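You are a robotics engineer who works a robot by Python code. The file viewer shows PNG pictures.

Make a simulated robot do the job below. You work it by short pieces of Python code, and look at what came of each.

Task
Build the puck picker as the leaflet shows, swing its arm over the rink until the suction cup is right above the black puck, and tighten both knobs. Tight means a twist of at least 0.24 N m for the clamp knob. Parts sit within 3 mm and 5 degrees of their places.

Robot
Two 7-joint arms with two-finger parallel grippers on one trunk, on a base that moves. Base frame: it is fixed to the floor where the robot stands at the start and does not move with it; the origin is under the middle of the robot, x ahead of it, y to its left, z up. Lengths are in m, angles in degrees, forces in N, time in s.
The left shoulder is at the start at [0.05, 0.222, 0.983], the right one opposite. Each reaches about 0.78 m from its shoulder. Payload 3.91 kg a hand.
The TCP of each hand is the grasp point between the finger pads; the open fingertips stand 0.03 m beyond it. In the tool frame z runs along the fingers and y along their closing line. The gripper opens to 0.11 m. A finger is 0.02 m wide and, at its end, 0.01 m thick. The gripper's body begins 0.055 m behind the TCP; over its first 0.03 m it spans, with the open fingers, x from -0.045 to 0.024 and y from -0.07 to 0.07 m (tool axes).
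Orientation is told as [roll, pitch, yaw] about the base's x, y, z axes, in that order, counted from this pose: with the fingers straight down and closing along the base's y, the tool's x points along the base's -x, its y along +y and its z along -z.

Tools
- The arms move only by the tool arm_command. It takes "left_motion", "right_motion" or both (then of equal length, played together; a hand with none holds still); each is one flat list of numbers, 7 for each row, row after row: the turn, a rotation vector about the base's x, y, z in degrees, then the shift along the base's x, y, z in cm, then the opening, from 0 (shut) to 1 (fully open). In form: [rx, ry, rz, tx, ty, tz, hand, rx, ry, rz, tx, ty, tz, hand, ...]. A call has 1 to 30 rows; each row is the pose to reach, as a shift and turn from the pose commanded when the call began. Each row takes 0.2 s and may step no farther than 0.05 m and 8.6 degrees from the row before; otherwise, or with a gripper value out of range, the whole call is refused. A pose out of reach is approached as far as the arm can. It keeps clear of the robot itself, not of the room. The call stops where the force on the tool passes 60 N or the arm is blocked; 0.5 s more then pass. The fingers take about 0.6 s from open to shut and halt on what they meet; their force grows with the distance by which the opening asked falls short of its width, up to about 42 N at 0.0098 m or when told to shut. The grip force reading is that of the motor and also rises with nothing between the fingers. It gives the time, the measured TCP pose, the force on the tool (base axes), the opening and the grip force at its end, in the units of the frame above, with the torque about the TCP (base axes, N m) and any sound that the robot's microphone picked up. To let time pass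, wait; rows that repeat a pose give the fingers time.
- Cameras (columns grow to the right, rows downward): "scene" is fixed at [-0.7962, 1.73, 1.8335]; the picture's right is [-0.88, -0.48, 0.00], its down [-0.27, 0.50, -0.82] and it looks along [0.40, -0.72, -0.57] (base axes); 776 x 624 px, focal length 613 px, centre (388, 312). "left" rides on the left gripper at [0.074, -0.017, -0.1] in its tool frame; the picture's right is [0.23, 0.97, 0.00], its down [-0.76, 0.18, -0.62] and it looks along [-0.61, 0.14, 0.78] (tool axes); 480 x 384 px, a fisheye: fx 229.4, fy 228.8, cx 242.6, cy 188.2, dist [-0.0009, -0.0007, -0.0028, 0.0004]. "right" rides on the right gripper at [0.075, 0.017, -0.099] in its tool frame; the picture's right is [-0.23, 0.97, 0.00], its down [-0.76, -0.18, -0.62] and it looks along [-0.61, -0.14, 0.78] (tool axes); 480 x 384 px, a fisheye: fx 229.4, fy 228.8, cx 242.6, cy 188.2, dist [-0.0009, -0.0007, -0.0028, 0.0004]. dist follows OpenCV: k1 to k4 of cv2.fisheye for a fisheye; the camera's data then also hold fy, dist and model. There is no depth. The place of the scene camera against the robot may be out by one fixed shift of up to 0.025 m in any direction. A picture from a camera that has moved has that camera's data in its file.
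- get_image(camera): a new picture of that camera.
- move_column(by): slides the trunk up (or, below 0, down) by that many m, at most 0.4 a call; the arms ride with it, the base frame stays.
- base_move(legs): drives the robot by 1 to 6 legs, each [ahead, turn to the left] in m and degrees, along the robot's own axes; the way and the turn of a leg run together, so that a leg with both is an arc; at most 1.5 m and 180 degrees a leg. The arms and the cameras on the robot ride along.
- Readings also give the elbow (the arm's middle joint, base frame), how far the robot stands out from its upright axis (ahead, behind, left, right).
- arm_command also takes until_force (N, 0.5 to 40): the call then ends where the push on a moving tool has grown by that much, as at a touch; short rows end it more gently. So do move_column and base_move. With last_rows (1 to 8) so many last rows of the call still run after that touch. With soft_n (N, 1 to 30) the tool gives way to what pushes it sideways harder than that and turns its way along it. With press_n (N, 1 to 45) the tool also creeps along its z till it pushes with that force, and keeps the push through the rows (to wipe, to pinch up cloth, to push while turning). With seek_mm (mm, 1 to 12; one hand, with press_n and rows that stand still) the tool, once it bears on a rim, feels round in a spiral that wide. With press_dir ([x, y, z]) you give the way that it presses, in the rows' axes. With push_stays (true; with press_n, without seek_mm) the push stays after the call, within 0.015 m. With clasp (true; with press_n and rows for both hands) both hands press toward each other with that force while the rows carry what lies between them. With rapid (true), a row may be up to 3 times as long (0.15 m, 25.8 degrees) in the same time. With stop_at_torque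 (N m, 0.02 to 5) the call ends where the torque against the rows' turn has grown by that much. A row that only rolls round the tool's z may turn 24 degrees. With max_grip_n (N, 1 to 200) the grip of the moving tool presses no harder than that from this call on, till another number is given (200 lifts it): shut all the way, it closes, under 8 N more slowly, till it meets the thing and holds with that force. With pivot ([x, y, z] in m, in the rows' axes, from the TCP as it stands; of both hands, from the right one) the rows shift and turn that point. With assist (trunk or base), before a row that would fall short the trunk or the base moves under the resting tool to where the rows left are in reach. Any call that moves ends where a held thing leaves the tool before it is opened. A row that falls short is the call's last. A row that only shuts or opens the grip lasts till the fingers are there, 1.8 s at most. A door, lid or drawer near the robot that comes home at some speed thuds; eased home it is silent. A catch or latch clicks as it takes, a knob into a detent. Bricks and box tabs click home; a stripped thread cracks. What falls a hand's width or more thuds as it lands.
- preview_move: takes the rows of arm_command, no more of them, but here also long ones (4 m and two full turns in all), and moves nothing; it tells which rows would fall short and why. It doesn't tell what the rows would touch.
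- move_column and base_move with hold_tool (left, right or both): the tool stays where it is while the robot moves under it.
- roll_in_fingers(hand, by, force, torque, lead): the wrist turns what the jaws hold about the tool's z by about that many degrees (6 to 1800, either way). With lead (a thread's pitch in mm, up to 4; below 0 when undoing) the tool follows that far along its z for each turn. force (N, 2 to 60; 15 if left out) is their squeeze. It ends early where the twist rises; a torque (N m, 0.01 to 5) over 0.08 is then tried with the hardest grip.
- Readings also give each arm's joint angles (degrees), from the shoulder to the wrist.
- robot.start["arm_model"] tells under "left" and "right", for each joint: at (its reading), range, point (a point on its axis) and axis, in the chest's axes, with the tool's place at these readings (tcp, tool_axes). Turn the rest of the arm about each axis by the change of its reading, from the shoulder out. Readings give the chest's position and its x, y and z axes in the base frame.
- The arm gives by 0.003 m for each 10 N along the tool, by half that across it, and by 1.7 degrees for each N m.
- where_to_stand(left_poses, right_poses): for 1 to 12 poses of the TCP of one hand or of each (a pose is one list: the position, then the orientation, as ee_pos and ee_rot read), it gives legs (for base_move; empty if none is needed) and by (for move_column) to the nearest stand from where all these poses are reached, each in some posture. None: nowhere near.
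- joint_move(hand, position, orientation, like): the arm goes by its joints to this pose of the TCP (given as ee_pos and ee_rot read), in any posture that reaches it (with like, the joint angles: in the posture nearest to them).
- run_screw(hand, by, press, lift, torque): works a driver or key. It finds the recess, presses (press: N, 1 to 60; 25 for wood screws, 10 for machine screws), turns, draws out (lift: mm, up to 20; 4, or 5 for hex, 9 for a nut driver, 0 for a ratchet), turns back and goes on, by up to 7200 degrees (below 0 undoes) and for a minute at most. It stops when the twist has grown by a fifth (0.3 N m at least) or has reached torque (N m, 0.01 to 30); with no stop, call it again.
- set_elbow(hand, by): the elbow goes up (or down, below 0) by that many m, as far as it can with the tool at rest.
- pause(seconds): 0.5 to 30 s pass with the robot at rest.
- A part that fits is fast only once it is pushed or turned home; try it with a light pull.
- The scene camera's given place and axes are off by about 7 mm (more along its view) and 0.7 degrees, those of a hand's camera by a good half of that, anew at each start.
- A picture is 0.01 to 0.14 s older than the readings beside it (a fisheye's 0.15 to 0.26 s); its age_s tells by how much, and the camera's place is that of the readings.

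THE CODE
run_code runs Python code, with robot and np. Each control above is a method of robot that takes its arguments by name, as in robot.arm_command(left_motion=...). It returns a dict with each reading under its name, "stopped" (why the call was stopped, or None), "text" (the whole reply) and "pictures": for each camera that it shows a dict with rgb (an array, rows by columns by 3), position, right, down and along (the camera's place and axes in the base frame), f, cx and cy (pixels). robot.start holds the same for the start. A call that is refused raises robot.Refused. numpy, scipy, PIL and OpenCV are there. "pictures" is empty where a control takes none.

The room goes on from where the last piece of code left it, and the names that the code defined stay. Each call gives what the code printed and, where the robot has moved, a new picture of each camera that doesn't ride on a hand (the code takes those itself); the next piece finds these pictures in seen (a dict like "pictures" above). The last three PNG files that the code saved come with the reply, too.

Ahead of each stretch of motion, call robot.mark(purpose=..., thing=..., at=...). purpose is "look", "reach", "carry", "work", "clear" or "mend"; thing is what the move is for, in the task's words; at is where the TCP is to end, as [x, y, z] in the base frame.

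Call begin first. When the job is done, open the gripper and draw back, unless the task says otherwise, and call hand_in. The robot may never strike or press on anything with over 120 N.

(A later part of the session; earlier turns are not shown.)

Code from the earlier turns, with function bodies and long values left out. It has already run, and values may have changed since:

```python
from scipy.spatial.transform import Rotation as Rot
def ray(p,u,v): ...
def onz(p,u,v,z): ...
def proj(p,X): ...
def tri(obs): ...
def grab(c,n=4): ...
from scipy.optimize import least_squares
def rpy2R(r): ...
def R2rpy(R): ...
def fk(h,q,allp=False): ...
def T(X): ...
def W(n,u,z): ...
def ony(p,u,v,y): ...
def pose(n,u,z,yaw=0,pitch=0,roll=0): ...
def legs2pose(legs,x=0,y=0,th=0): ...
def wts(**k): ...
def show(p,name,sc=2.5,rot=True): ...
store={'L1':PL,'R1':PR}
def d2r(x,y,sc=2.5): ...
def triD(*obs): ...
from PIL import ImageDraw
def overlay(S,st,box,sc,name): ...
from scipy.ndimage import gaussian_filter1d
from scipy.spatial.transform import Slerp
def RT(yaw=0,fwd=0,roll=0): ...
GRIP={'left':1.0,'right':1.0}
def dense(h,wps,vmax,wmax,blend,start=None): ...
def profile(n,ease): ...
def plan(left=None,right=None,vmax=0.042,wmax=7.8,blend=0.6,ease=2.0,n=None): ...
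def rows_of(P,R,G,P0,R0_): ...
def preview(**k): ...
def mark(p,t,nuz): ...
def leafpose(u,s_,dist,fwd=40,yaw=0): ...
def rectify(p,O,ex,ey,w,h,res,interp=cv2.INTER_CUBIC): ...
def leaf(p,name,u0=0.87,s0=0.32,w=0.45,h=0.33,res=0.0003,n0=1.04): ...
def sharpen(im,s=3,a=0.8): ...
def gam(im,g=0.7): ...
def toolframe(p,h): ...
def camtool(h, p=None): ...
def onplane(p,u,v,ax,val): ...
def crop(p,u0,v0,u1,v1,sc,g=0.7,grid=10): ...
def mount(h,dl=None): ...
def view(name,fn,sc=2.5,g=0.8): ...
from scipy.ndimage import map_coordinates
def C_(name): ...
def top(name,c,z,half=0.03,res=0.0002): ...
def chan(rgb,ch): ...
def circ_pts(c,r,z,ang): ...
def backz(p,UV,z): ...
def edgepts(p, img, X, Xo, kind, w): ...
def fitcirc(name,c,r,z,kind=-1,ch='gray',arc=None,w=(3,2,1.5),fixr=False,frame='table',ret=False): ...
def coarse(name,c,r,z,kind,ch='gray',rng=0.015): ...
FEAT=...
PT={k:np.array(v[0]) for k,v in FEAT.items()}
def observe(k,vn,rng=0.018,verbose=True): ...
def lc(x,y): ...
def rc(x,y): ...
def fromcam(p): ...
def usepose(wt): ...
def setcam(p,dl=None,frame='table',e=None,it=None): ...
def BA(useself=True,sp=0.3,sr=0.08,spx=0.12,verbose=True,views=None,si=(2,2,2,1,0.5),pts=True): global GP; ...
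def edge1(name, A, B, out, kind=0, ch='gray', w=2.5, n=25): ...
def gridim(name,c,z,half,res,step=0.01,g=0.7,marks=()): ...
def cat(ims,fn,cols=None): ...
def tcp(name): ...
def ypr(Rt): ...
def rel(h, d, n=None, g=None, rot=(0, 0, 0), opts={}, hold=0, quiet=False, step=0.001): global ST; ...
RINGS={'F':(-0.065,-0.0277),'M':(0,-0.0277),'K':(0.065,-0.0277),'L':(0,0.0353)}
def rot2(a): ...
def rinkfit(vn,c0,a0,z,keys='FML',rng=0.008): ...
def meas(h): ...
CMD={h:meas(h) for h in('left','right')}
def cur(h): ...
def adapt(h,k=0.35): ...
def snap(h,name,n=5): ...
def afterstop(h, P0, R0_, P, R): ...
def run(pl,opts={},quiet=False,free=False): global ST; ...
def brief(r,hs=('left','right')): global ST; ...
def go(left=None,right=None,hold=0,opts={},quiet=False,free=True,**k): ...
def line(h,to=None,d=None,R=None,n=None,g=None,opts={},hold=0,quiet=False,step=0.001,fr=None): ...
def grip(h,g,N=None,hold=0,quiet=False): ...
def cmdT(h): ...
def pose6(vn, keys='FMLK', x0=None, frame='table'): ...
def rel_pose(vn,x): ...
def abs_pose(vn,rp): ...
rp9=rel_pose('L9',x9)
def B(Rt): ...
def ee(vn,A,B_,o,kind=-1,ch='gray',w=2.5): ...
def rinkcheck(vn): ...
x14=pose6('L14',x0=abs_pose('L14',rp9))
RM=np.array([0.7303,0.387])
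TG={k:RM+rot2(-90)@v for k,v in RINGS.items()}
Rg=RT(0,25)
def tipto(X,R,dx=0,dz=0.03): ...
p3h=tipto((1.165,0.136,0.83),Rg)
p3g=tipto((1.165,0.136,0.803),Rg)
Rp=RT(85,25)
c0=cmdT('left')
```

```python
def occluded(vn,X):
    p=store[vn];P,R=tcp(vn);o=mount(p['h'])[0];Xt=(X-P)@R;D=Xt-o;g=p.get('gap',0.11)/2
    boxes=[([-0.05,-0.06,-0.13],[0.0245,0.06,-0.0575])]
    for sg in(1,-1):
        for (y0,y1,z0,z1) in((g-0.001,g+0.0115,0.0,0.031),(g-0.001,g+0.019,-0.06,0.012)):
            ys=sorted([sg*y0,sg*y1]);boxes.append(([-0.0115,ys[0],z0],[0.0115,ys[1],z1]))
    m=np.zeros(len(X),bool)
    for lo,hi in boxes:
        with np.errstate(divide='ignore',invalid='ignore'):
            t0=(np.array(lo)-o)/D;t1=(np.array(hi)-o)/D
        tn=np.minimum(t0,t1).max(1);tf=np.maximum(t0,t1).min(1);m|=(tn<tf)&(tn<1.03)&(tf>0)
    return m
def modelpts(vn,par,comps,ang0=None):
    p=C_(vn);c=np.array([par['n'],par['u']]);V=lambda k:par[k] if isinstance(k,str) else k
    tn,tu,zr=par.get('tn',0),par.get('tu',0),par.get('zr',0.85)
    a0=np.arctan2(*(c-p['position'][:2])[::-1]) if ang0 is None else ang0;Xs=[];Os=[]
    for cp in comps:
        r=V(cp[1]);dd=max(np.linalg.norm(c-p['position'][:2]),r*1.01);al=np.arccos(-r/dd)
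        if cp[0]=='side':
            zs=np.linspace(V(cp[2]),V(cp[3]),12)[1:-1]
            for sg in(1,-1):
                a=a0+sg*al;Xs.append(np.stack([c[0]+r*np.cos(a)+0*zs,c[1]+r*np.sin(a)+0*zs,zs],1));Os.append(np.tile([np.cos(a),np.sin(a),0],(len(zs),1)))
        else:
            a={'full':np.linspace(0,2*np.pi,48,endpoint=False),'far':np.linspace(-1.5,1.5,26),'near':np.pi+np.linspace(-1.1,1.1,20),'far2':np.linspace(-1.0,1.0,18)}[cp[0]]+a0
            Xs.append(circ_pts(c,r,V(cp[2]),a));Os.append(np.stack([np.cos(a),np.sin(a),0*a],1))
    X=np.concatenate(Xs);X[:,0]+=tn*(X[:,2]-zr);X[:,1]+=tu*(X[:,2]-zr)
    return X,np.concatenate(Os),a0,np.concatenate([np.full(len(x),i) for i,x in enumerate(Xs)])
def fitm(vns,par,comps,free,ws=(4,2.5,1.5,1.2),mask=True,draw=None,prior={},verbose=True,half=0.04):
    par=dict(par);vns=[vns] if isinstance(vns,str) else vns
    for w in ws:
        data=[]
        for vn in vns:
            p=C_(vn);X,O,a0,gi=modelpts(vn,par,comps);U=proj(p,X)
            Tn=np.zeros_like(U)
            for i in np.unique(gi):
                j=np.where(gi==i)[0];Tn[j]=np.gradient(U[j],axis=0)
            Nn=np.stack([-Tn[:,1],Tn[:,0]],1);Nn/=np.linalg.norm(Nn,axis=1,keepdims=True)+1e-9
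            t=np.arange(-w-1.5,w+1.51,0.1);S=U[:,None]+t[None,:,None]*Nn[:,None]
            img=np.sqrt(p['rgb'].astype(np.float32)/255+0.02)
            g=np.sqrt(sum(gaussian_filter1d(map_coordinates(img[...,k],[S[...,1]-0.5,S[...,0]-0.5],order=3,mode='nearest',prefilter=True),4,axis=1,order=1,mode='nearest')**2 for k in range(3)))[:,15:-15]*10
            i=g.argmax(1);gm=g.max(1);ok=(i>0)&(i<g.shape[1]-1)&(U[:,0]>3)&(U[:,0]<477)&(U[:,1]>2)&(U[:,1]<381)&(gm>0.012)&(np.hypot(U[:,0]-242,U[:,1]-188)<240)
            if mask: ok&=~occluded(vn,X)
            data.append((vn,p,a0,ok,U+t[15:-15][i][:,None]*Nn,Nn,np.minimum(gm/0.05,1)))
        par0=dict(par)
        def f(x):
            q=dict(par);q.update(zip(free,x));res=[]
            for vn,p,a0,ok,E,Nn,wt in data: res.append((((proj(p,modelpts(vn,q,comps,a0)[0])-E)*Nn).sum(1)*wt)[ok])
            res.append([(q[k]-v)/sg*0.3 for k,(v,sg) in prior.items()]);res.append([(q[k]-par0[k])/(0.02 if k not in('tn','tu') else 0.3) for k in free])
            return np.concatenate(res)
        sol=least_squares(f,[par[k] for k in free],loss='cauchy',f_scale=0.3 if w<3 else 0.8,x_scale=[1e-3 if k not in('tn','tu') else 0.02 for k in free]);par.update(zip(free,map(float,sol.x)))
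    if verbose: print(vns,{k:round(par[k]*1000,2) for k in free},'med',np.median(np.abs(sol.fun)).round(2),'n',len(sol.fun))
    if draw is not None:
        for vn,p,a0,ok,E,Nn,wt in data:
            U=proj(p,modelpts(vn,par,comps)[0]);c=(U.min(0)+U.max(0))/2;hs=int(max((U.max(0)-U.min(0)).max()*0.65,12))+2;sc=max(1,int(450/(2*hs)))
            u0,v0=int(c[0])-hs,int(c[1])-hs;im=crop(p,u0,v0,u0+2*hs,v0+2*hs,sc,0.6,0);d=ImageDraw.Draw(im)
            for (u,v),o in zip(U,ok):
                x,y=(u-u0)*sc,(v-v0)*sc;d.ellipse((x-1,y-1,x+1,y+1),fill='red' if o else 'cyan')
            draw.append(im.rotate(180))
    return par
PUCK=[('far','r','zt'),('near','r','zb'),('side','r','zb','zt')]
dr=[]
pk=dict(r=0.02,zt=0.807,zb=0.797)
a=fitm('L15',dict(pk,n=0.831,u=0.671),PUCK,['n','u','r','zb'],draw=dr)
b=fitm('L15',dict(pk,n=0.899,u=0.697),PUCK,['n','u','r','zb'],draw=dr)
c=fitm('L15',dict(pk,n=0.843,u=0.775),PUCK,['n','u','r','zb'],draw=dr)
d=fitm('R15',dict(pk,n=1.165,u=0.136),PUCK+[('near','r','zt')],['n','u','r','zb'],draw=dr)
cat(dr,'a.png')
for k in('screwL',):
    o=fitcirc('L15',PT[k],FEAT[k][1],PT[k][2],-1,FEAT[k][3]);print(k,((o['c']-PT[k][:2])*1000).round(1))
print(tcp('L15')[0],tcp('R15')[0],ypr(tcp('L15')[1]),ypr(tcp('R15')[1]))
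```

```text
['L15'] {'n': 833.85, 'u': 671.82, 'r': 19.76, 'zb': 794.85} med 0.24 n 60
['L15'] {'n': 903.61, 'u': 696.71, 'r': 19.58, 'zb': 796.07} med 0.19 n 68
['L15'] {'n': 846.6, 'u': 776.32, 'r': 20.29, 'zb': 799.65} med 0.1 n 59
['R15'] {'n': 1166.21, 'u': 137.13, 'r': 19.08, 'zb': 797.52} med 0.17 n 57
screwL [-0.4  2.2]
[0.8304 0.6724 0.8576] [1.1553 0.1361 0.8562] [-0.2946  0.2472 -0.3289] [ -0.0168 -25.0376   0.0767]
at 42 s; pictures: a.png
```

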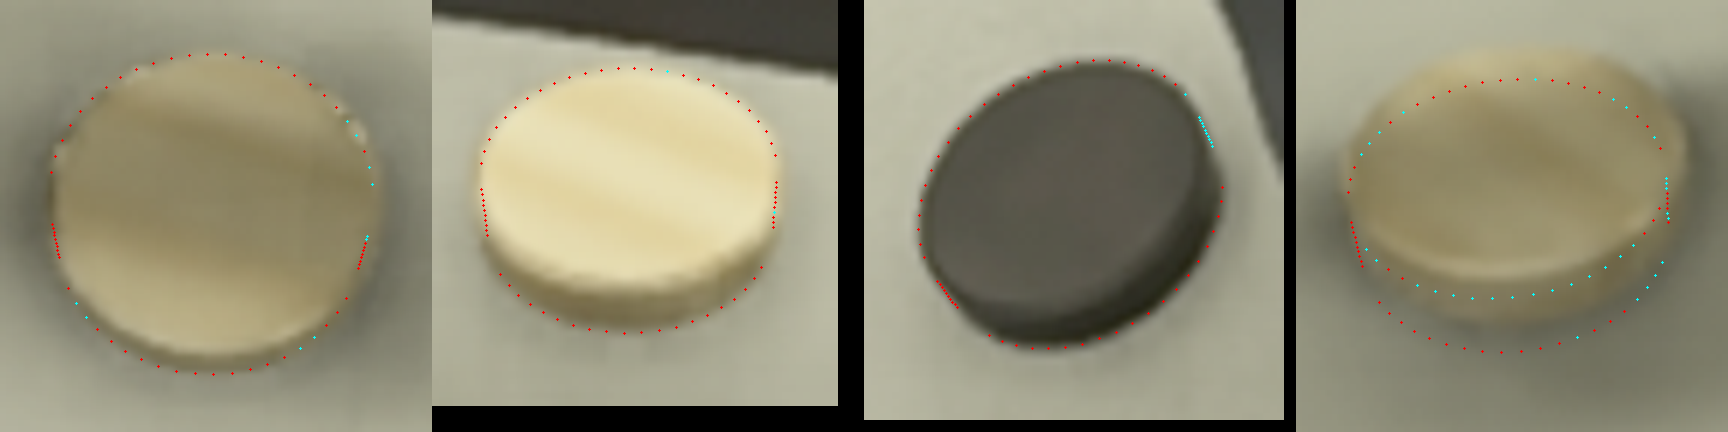

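```python
import inspect
def chans(rgb,ch):
    f=rgb.astype(np.float32)/255
    if ch is None: return list(np.moveaxis(np.sqrt(f+0.02),2,0))
    s_=f.sum(2)+0.08
    if ch=='yel': return [2.5*((f[...,0]+f[...,1])/2-f[...,2])/s_]
    if ch=='blue': return [2*(f[...,2]-(f[...,0]+f[...,1])/2)/s_]
    if ch=='b': return [np.sqrt(f[...,2]+0.02)*1.7]
def fitm(vns,par,comps,free,ws=(4,2.5,1.5,1.2),mask=True,draw=None,prior={},verbose=True,ch=None,gmin=0.012):
    par=dict(par);vns=[vns] if isinstance(vns,str) else vns
    for w in ws:
        data=[]
        for vn in vns:
            p=C_(vn);X,O,a0,gi=modelpts(vn,par,comps);U=proj(p,X)
            Tn=np.zeros_like(U)
            for i in np.unique(gi):
                j=np.where(gi==i)[0];Tn[j]=np.gradient(U[j],axis=0)
            Nn=np.stack([-Tn[:,1],Tn[:,0]],1);Nn/=np.linalg.norm(Nn,axis=1,keepdims=True)+1e-9
            t=np.arange(-w-1.5,w+1.51,0.1);S=U[:,None]+t[None,:,None]*Nn[:,None]
            g=np.sqrt(sum(gaussian_filter1d(map_coordinates(im,[S[...,1]-0.5,S[...,0]-0.5],order=3,mode='nearest'),4,axis=1,order=1,mode='nearest')**2 for im in chans(p['rgb'],ch)))[:,15:-15]*10
            i=g.argmax(1);gm=g.max(1);ok=(i>0)&(i<g.shape[1]-1)&(U[:,0]>3)&(U[:,0]<477)&(U[:,1]>2)&(U[:,1]<381)&(gm>gmin)&(np.hypot(U[:,0]-242,U[:,1]-188)<240)
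            if mask: ok&=~occluded(vn,X)
            data.append((vn,p,a0,ok,U+t[15:-15][i][:,None]*Nn,Nn,np.minimum(gm/0.05,1)))
        par0=dict(par)
        def f(x):
            q=dict(par);q.update(zip(free,x));res=[]
            for vn,p,a0,ok,E,Nn,wt in data: res.append((((proj(p,modelpts(vn,q,comps,a0)[0])-E)*Nn).sum(1)*wt)[ok])
            res.append([(q[k]-v)/sg*0.3 for k,(v,sg) in prior.items()]);res.append([(q[k]-par0[k])/(0.02 if k not in('tn','tu') else 0.3) for k in free])
            return np.concatenate(res)
        sol=least_squares(f,[par[k] for k in free],loss='cauchy',f_scale=0.3 if w<3 else 0.8,x_scale=[1e-3 if k not in('tn','tu') else 0.02 for k in free]);par.update(zip(free,map(float,sol.x)))
    if verbose: print(vns,{k:round(par[k]*1000,2) for k in free},'med',np.median(np.abs(sol.fun)).round(2),'n',len(sol.fun))
    if draw is not None:
        for vn,p,a0,ok,E,Nn,wt in data:
            U=proj(p,modelpts(vn,par,comps)[0]);c=(U.min(0)+U.max(0))/2;hs=int(max((U.max(0)-U.min(0)).max()*0.65,12))+2;sc=max(1,int(450/(2*hs)))
            u0,v0=int(c[0])-hs,int(c[1])-hs;im=crop(p,u0,v0,u0+2*hs,v0+2*hs,sc,0.6,0);d=ImageDraw.Draw(im)
            for (u,v),o in zip(U,ok):
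                x,y=(u-u0)*sc,(v-v0)*sc;d.ellipse((x-1,y-1,x+1,y+1),fill='red' if o else 'cyan')
            draw.append(im.rotate(180))
    return par
dr=[]
a=fitm('L15',dict(pk,n=0.833,u=0.671),PUCK,['n','u','r','zb'],draw=dr,ch='yel')
d=fitm('R15',dict(pk,n=1.170,u=0.136),PUCK,['n','u','r','zb'],draw=dr,ch='yel')
fitm(['R15','R2'],dict(d),PUCK,['n','u','r','zb','zt'],draw=dr,ch='yel')
fitm(['L15','L2','R2'],dict(a),PUCK,['n','u','r','zb','zt'],ch='yel')
fitm(['L15','L2','R2','L10'],dict(c),PUCK,['n','u','r','zb','zt'])
cat(dr,'a.png')
```

```text
['L15'] {'n': 832.63, 'u': 671.46, 'r': 20.44, 'zb': 801.08} med 0.21 n 67
['R15'] {'n': 1169.97, 'u': 135.49, 'r': 21.62, 'zb': 801.48} med 0.31 n 65
['R15', 'R2'] {'n': 1169.0, 'u': 135.63, 'r': 21.54, 'zb': 801.67, 'zt': 807.82} med 0.35 n 127
['L15', 'L2', 'R2'] {'n': 833.11, 'u': 671.43, 'r': 20.53, 'zb': 799.85, 'zt': 807.8} med 0.26 n 171
['L15', 'L2', 'R2', 'L10'] {'n': 843.42, 'u': 772.59, 'r': 19.19, 'zb': 804.23, 'zt': 812.39} med 0.2 n 180
at 42 s; pictures: a.png
```

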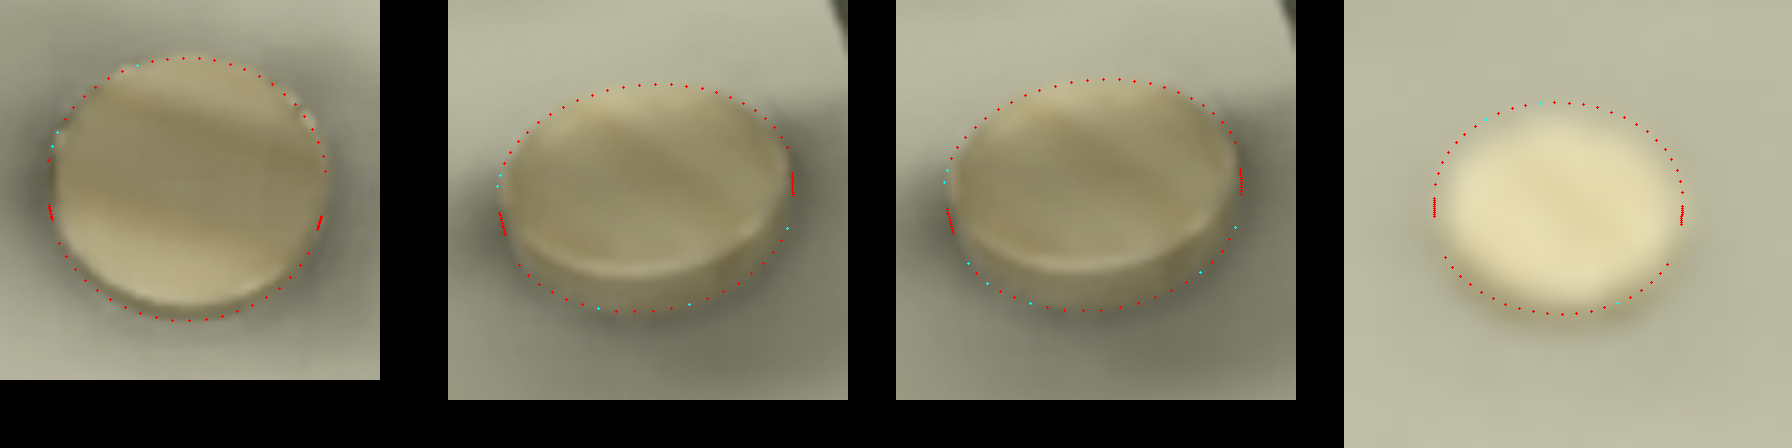

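```python
def descend(h,dxy,dz,slow=0.006,F=2.5,R=None,big=0.0045,small=0.0012,g=None,quiet=False):
    # lateral shift early, then straight down, slow at the end
    c0=cmdT(h);n1=max(1,int(np.ceil((dz-slow)/big)));n2=int(np.ceil(slow/small))
    zs=np.r_[np.arange(1,n1+1)/n1*(dz-slow),dz-slow+np.arange(1,n2+1)/n2*slow]
    fl=np.minimum(1,np.arange(1,len(zs)+1)/max(1,min(n1,3)))
    P=np.array([W(c0[0]+dxy[0]*a,c0[1]+dxy[1]*a,c0[2]-z) for a,z in zip(fl,zs)])
    R0_=CMD[h][1];RR=Slerp([0,1],Rot.from_matrix([R0_,R0_ if R is None else R]))(fl).as_matrix()
    return run({h:(P,RR,np.full(len(P),GRIP[h] if g is None else g))},dict(until_force=F),quiet)
def tipT(vn,dx=0,dz=0.03): P,R=tcp(vn);return P+R@[dx,0,dz]
mark('reach','a light puck',(0.833,0.6715,0.83))
t=tipT('L15');r=descend('left',(0.8330-t[0],0.6715-t[1]),0.032,slow=0.008)
snap('left','L16');print(tipT('L16'))
mark('reach','the far light puck',(1.161,0.1356,0.831))
t=tipT('R15');print(t);r=descend('right',(1.169+0.0045-t[0],0.1356-t[1]),0.029,slow=0.008)
snap('right','R16');print(tipT('R16'))
view('L16','left.png');view('R16','right.png')
```

```text
t 45.1 stopped: stopped in row 12 (left hand): the force on the tool changed by as much as was asked; the commanded pose now lies on the row's line, as far along as t
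left nuz [833.2 671.4 830.9] rot [-0.3  0.3 -0.3] cmd [832.5 670.2 830.9] [-0.1  0.1 -0.1] F [ 0.8 -0.7  0.5] M [-0.02 -0.02 -0.01] gap 0.0571 0.1 q [ 103   69 -118  119  -94   73 -131]
[0.8343 0.6704 0.7992]
[1.168  0.1361 0.829 ]
t 47.6 stopped: stopped in row 10 (right hand): the force on the tool changed by as much as was asked; the commanded pose now lies on the row's line, as far along as 
right nuz [1160.1  135.1  831. ] rot [  0. -25.   0.] cmd [1158.7  135.3  831. ] [  0. -25.  -0.] F [ 0.1 -0.3  0.7] M [ 0.02 -0.02 -0.01] gap 0.0579 0.1 q [  90   17 -118   36  -76   50 -160]
[1.1746 0.1347 0.8036]
at 48 s; pictures: scene, left.png, right.png
```

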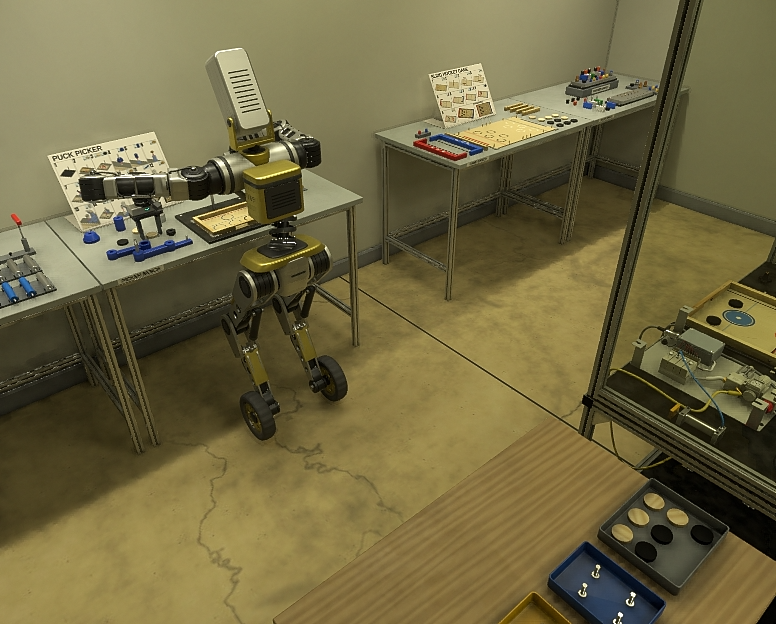

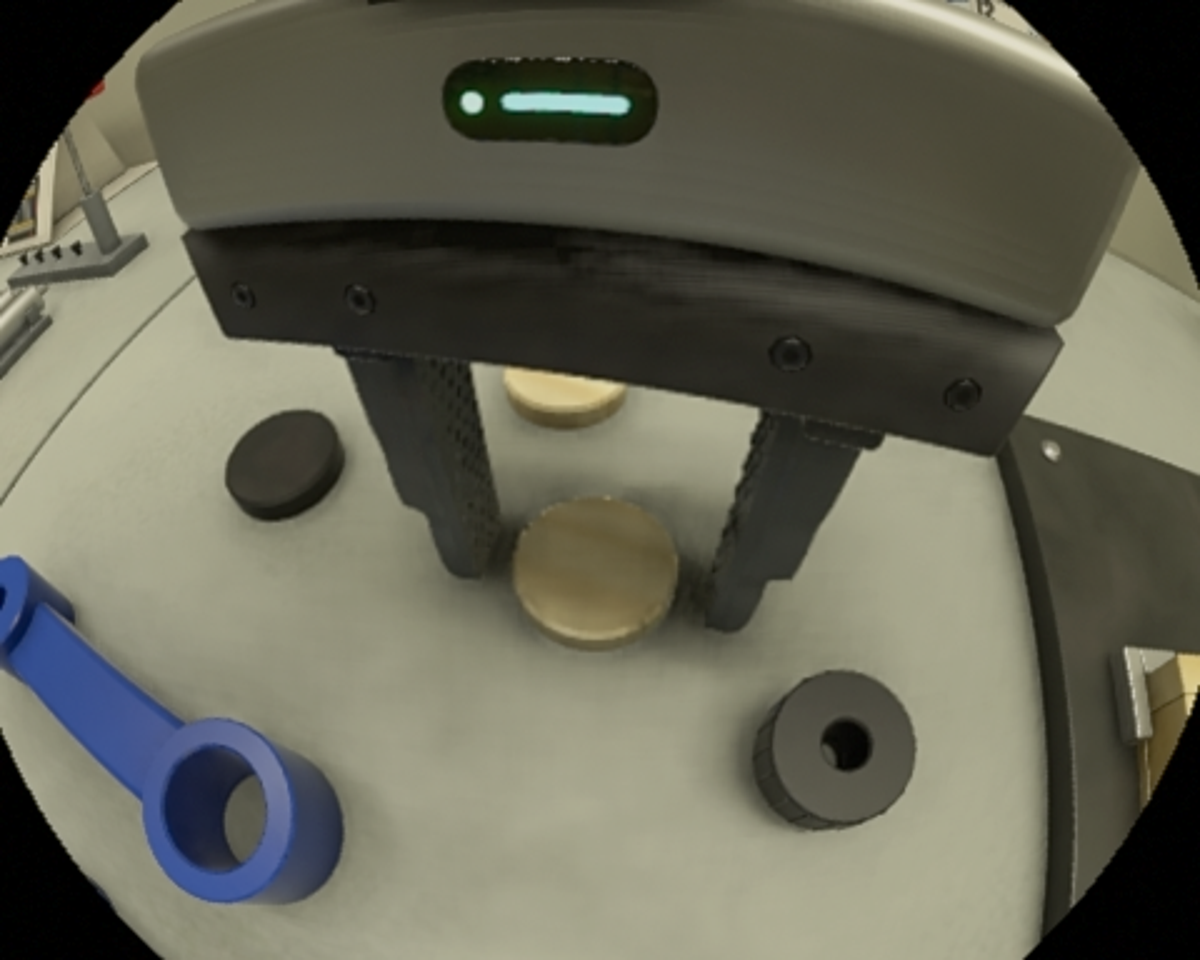

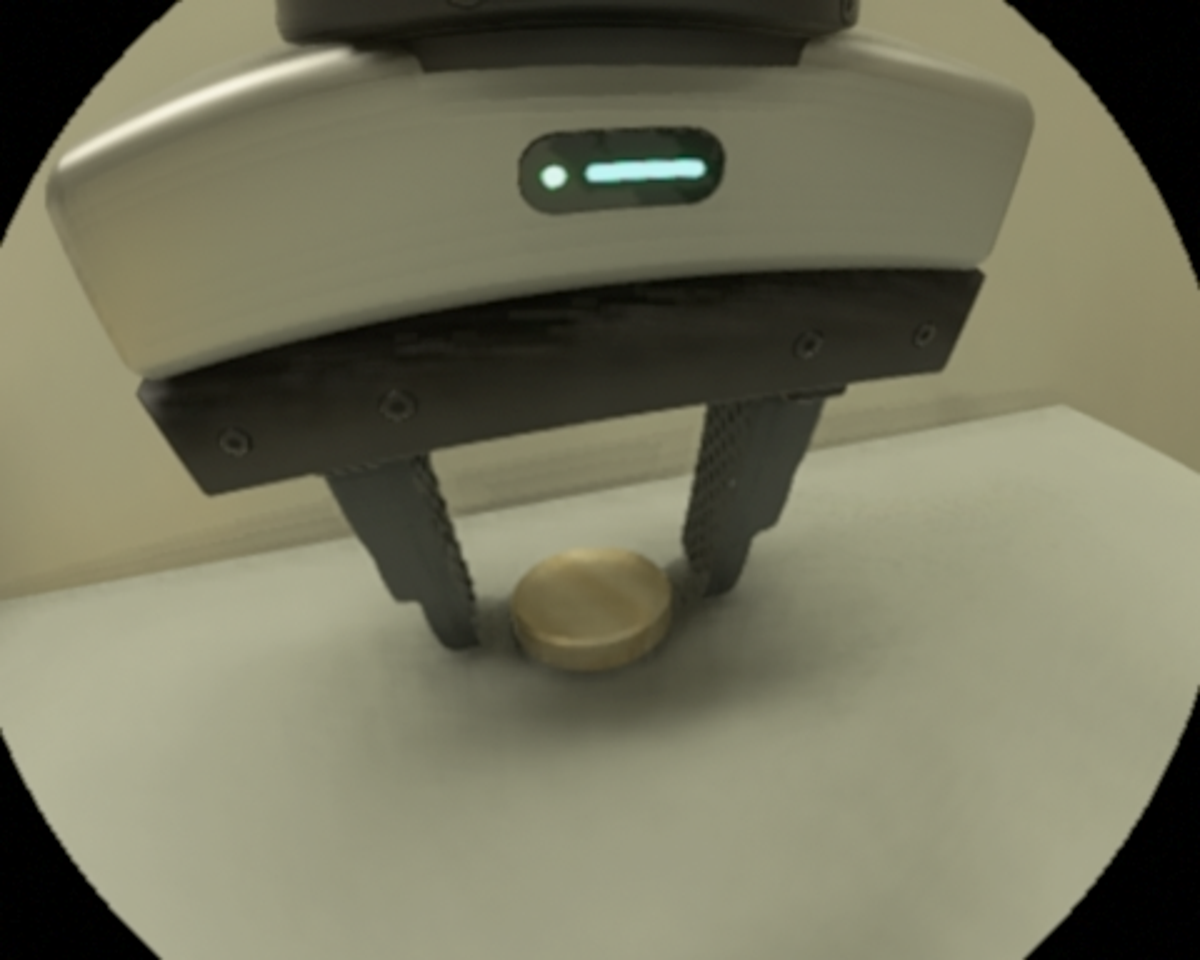

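```python
def both(gl,gr,opts={},dl=(0,0,0),dr_=(0,0,0)):
    return run({h:(np.array([CMD[h][0]+W(*d)]),np.array([CMD[h][1]]),np.array([g])) for h,g,d in(('left',gl,dl),('right',gr,dr_))},opts)
r=both(0,0,dict(max_grip_n=15))
snap('left','L17');snap('right','R17');dr=[]
def zb_of(vn,tilt=0): 
    P,R=tcp(vn);return min((P+R@[sx*0.009,0,0.0302])[2] for sx in(1,-1))
z0=zb_of('L17');a=fitm('L17',dict(r=0.0203,zb=z0,zt=z0+0.008,n=0.834,u=0.671),PUCK,['n','u','r'],draw=dr,ch='yel')
z0=zb_of('R17');d=fitm('R17',dict(r=0.0203,zb=z0,zt=z0+0.008,n=1.169,u=0.135),PUCK,['n','u','r'],draw=dr,ch='yel')
def inhand(vn,par,z='zb'):
    P,R=tcp(vn);v=R.T@(np.array([par['n'],par['u'],par[z]])-P);print('in hand',(v*1000).round(2),'axis',(R.T@[0,0,1]).round(4));return v,R.T@[0,0,1]
HL=inhand('L17',a);HR=inhand('R17',d);cat(dr,'a.png')
```

```text
t 49.4 stopped: None
left nuz [833.2 671.4 831. ] rot [-0.3  0.3 -0.2] cmd [832.5 670.2 830.9] [-0.1  0.1 -0.1] F [0.1 1.2 0.3] M [0.   0.05 0.  ] gap 0.0401 12.3 q [ 103   69 -118  119  -94   73 -131]
right nuz [1160.1  135.1  831. ] rot [  0. -25.   0.] cmd [1158.7  135.3  831. ] [  0. -25.  -0.] F [-0.4  0.2  0.4] M [0.01 0.01 0.01] gap 0.0401 12.3 q [  90   17 -118   36  -76   50 -160]
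 > left_mean force [-0.01, -0.01, 0.05]
 > right_mean force [-0.07, 0.2, -0.08]
['L17'] {'n': 833.09, 'u': 670.79, 'r': 20.06} med 0.21 n 42
['R17'] {'n': 1169.44, 'u': 134.19, 'r': 20.88} med 0.27 n 41
in hand [ 1.22  0.39 30.23] axis [ 0.0028 -0.0079 -1.    ]
in hand [ 6.36 -0.65 31.43] axis [-0.4223 -0.0007 -0.9065]
at 49 s; pictures: scene, a.png
```

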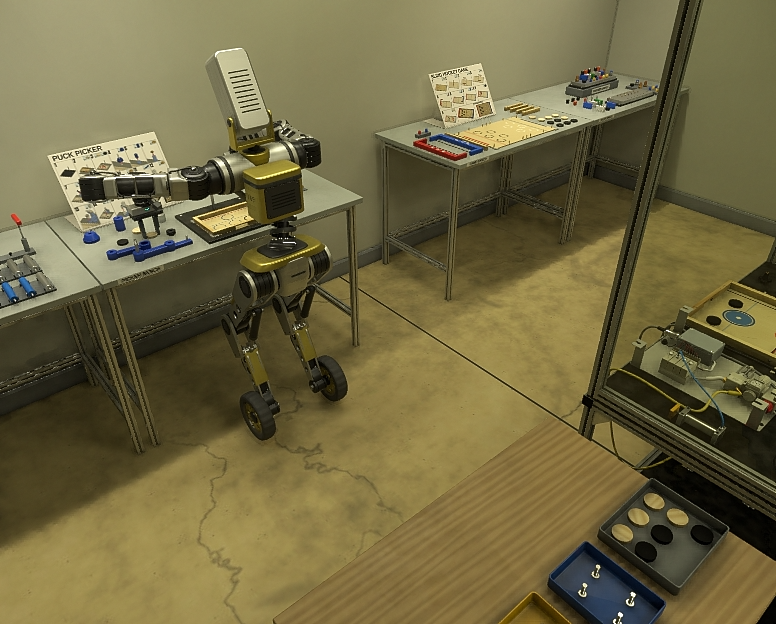

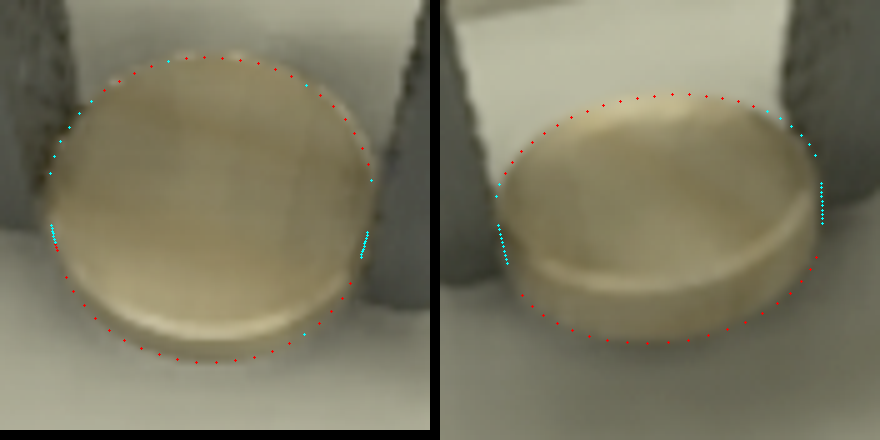

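```python
def place_pose(H,X,R): return np.array(X)-T(R@H[0])
RL=RT(0,-0.1);hl=place_pose(HL,(*TG['F'],0.827),RL)
cl=cmdT('left');cr=cmdT('right')
mark('carry','a light puck',hl-[0,0,0.011])
r=go(left=[(cl+[0,0,0.05],None),((hl[0]+0.01,hl[1]+0.02,0.895),RL),(hl+[0,0,0.02],RL),(hl,RL)],
     right=[(cr+[-0.005,0,0.05],None),((1.02,0.17,0.92),RT(10,25)),((0.83,0.19,0.92),RT(45,25))],vmax=0.036)
snap('left','L18');snap('right','R18');view('L18','left.png');view('R18','right.png')
xr=pose6('L18','MKL',x0=[0.7303,0.387,0.8155,0,0,-90]);P,R=tcp('L18');print(P+R@HL[0])
```

```text
t 52.5 stopped: None
left nuz [705.5 449.4 856.4] rot [-0.3  0.3 -0.2] cmd [704.4 450.8 856.9] [-0.1  0.2 -0.1] F [1.1 1.1 0. ] M [ 0.02 -0.    0.04] gap 0.0401 12.5 q [ 101   27 -110  140  -95   72  -69]
right nuz [829.5 189.2 921.1] rot [ -0.3 -25.1  45.3] cmd [829.8 189.7 920.4] [ -0.1 -25.   45.1] F [ 0.1  0.5 -0.4] M [ 0.02 -0.02 -0.02] gap 0.0401 12.7 q [ 122   66 -124  136  -95   55 -155]
L18 rink [730.7 387.6 815.9] [ -0.77  -0.09 -90.53] sd 0.12 153
[0.7048 0.4499 0.8258]
at 52 s; pictures: scene, left.png, right.png
```

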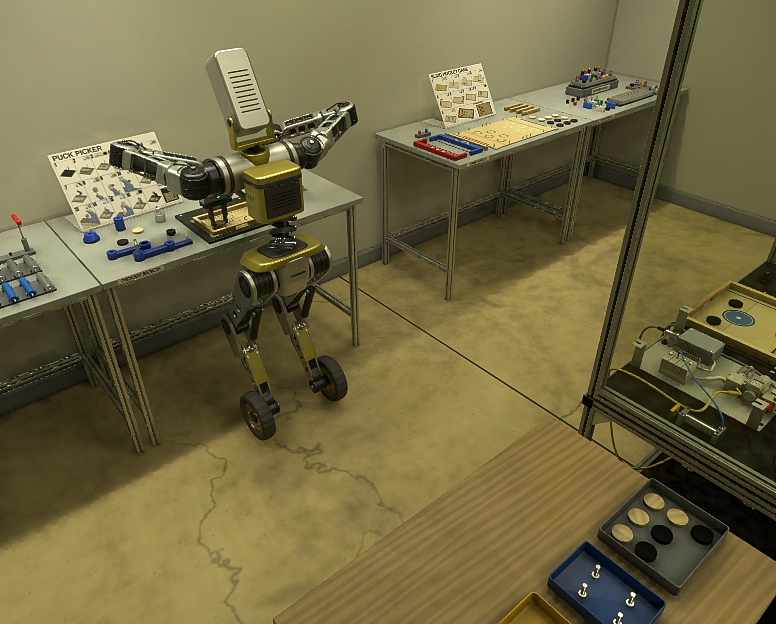

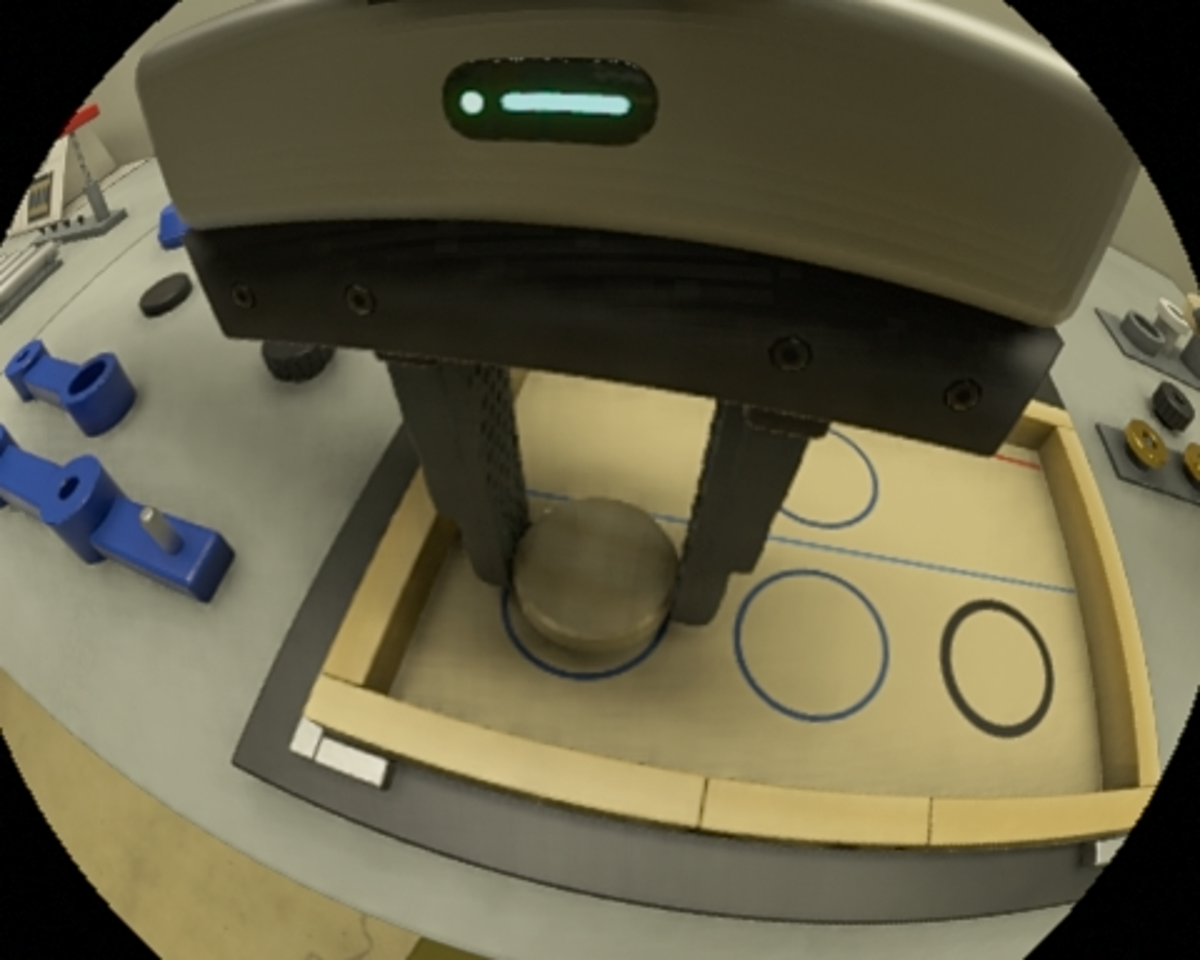

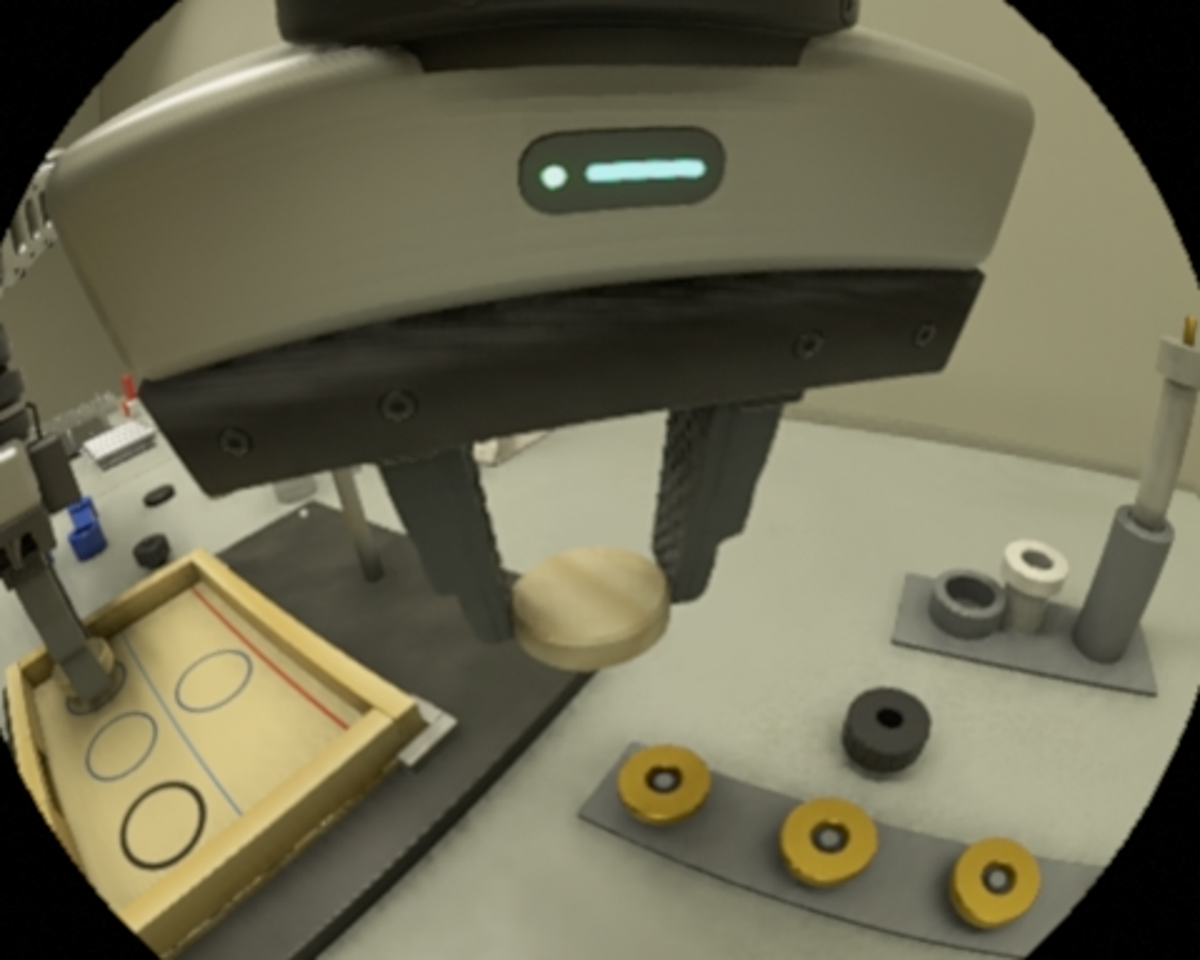

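```python
def ringfit(vn,k,z=0.8157,arc=None):
    o=fitcirc(vn,TG[k],0.0223 if k!='K' else 0.0211,z,'dark','r',arc=arc,w=(5,2,1.5),fixr=True);print(vn,'ring',k,(o['c']*1000).round(1),o['n'],o['N']);return o['c']
cF=ringfit('L18','F',arc=[(115,245)]);cM=ringfit('L18','M')
P,R=tcp('L18');d=cF-(P+R@HL[0])[:2];print(d)
r=descend('left',d,0.014,slow=0.007)
snap('left','L19');P,R=tcp('L19');X=P+R@HL[0];print(X)
cF=ringfit('L19','F',X[2],arc=[(125,235)]);cM=ringfit('L19','M',X[2])
cat([gridim('L19',TG['F'],X[2],0.04,0.0001)],'a.png')
```

```text
L18 ring F [703.4 452. ] 33 33
L18 ring M [703.3 387.6] 72 72
[-0.0014  0.0021]
t 54.4 stopped: stopped in row 7 (left hand): the force on the tool changed by as much as was asked; the commanded pose now lies on the row's line, as far along as th
left nuz [704.2 452.8 846.8] rot [-0.3  0.3 -0.2] cmd [703.  452.9 846.8] [-0.1  0.2 -0.1] F [0.4 0.  0.4] M [ 0.   -0.01  0.03] gap 0.0401 11.8 q [ 100   28 -112  140  -98   72  -69]
[0.7037 0.4526 0.8157]
L19 ring F [704. 451.] 26 28
L19 ring M [704.3 386.2] 70 72
at 54 s; pictures: scene, a.png
```

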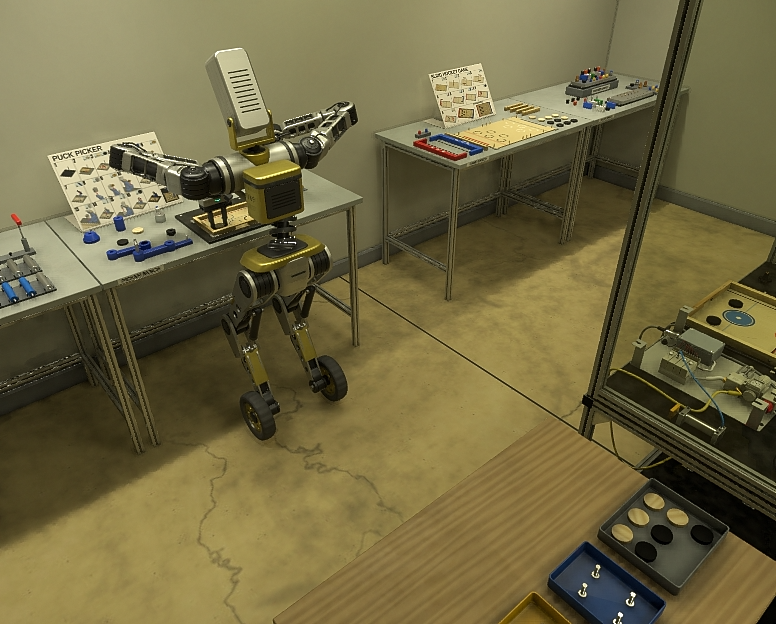

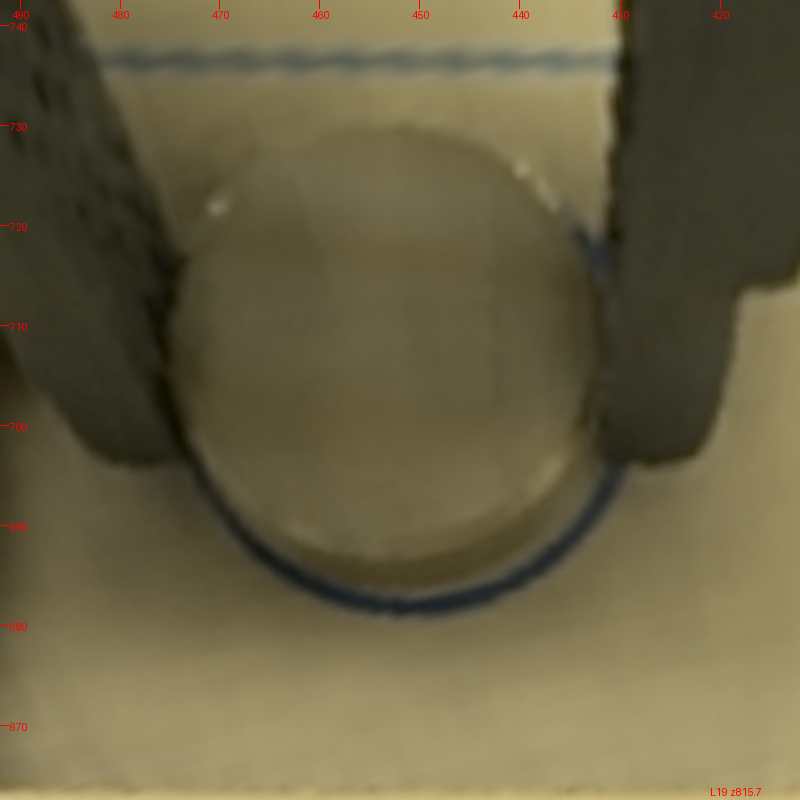

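```python
r=line('left',d=(0.0002,-0.0013,0),n=2,quiet=True)
mark('clear','a light puck',cmdT('left')+[0,0,0.04])
grip('left',0.46,quiet=True)
snap('left','L20');ringfit('L20','F',0.8157,arc=[(110,250)]);fitm('L20',dict(r=0.0203,zb=0.8157,zt=0.8237,n=0.7037,u=0.4515),PUCK,['n','u'])
Rp=RT(85,25);hr=place_pose(HR,(*TG['M'],0.827),Rp);cl=cmdT('left')
lw=[(cl+[0,0,0.045],RT(0),0.47),((0.80,0.58,0.90),RT(0),0.52),((0.9015,0.6965,0.885),RT(0),0.52),((0.9015,0.6965,0.856),RT(0),0.52)]
rw=[((0.76,0.24,0.915),RT(70,25)),(hr+[0,-0.01,0.04],Rp),(hr,Rp)]
preview(left=lw,right=rw)
```

```text
L20 ring F [702.8 451.8] 31 36
['L20'] {'n': 702.42, 'u': 453.08} med 0.28 n 61
preview 11 rows: right hand would fall short: row 5, 6, 7, 8 (row 5: joint 4 at its end (1 is at the shoulder); short by 0.016 m and 3.0 degrees; another posture of the arm reaches the last pose; with assist the robot looks for a place from which the rows are in reach)
at 56 s; pictures: scene
```

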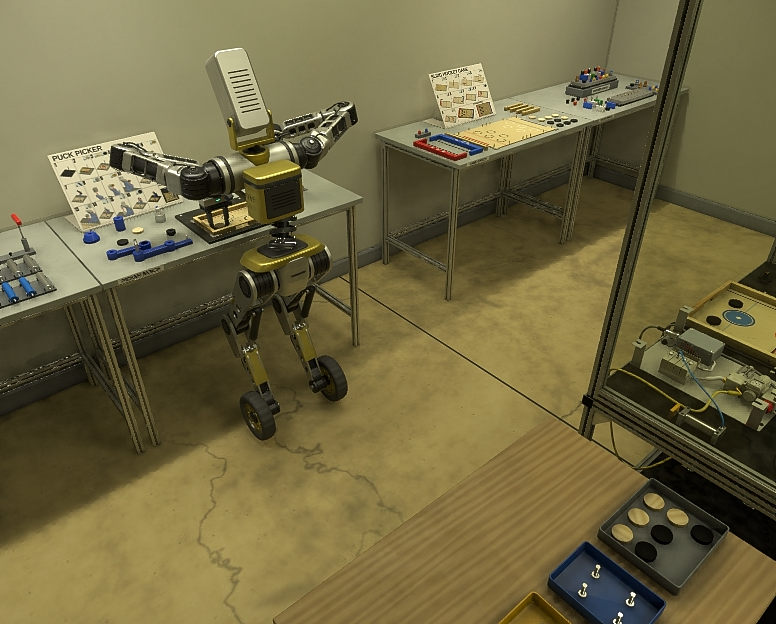

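```python
rw=[((0.795,0.30,0.905),RT(68,25)),(hr+[0.015,0,0.04],Rp),(hr,Rp)]
pv=preview(left=lw,right=rw,vmax=0.036)
if 'every row' in pv['text']:
    mark('carry','the far light puck',hr-[0,0,0.011])
    r=go(left=lw,right=rw,vmax=0.036)
    snap('left','L21');snap('right','R21');view('L21','left.png');view('R21','right.png')
    cM=ringfit('R21','M',arc=[(115,245)]);cK=ringfit('R21','K');cL=ringfit('R21','L');P,R=tcp('R21');print(P+R@HR[0],ypr(R))
    b=fitm('L21',dict(r=0.0203,zb=0.7995,zt=0.8075,n=0.902,u=0.6965),PUCK,['n','u','r'],ch='yel');print(tipT('L21'))
```

```text
preview 13 rows: every row is in reach
t 58.7 stopped: None
left nuz [901.5 697.  856.2] rot [-0.2  0.   0. ] cmd [901.5 696.7 856.1] [-0.1  0.   0. ] F [ 0.1  0.  -0.2] M [-0.01 -0.01 -0.01] gap 0.0572 0.0 q [ 102   64 -114  102  -87   76 -143]
right nuz [700.  377.7 859.4] rot [ -0.2 -24.9  85. ] cmd [700.8 378.9 858.6] [ -0.1 -25.   85. ] F [-0.2  0.5 -0.6] M [ 0.01 -0.06  0.01] gap 0.0401 11.9 q [ 104   22 -116  140 -116   47 -138]
R21 ring M [703.7 387.1] 33 33
R21 ring K [704.1 321.7] 22 72
R21 ring L [767.1 387.5] 48 72
[0.7023 0.3842 0.8284] [ -0.2178 -24.8869  85.0961]
['L21'] {'n': 900.68, 'u': 696.44, 'r': 20.09} med 0.35 n 67
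[0.8997 0.6984 0.8252]
at 59 s; pictures: scene, left.png, right.png
```

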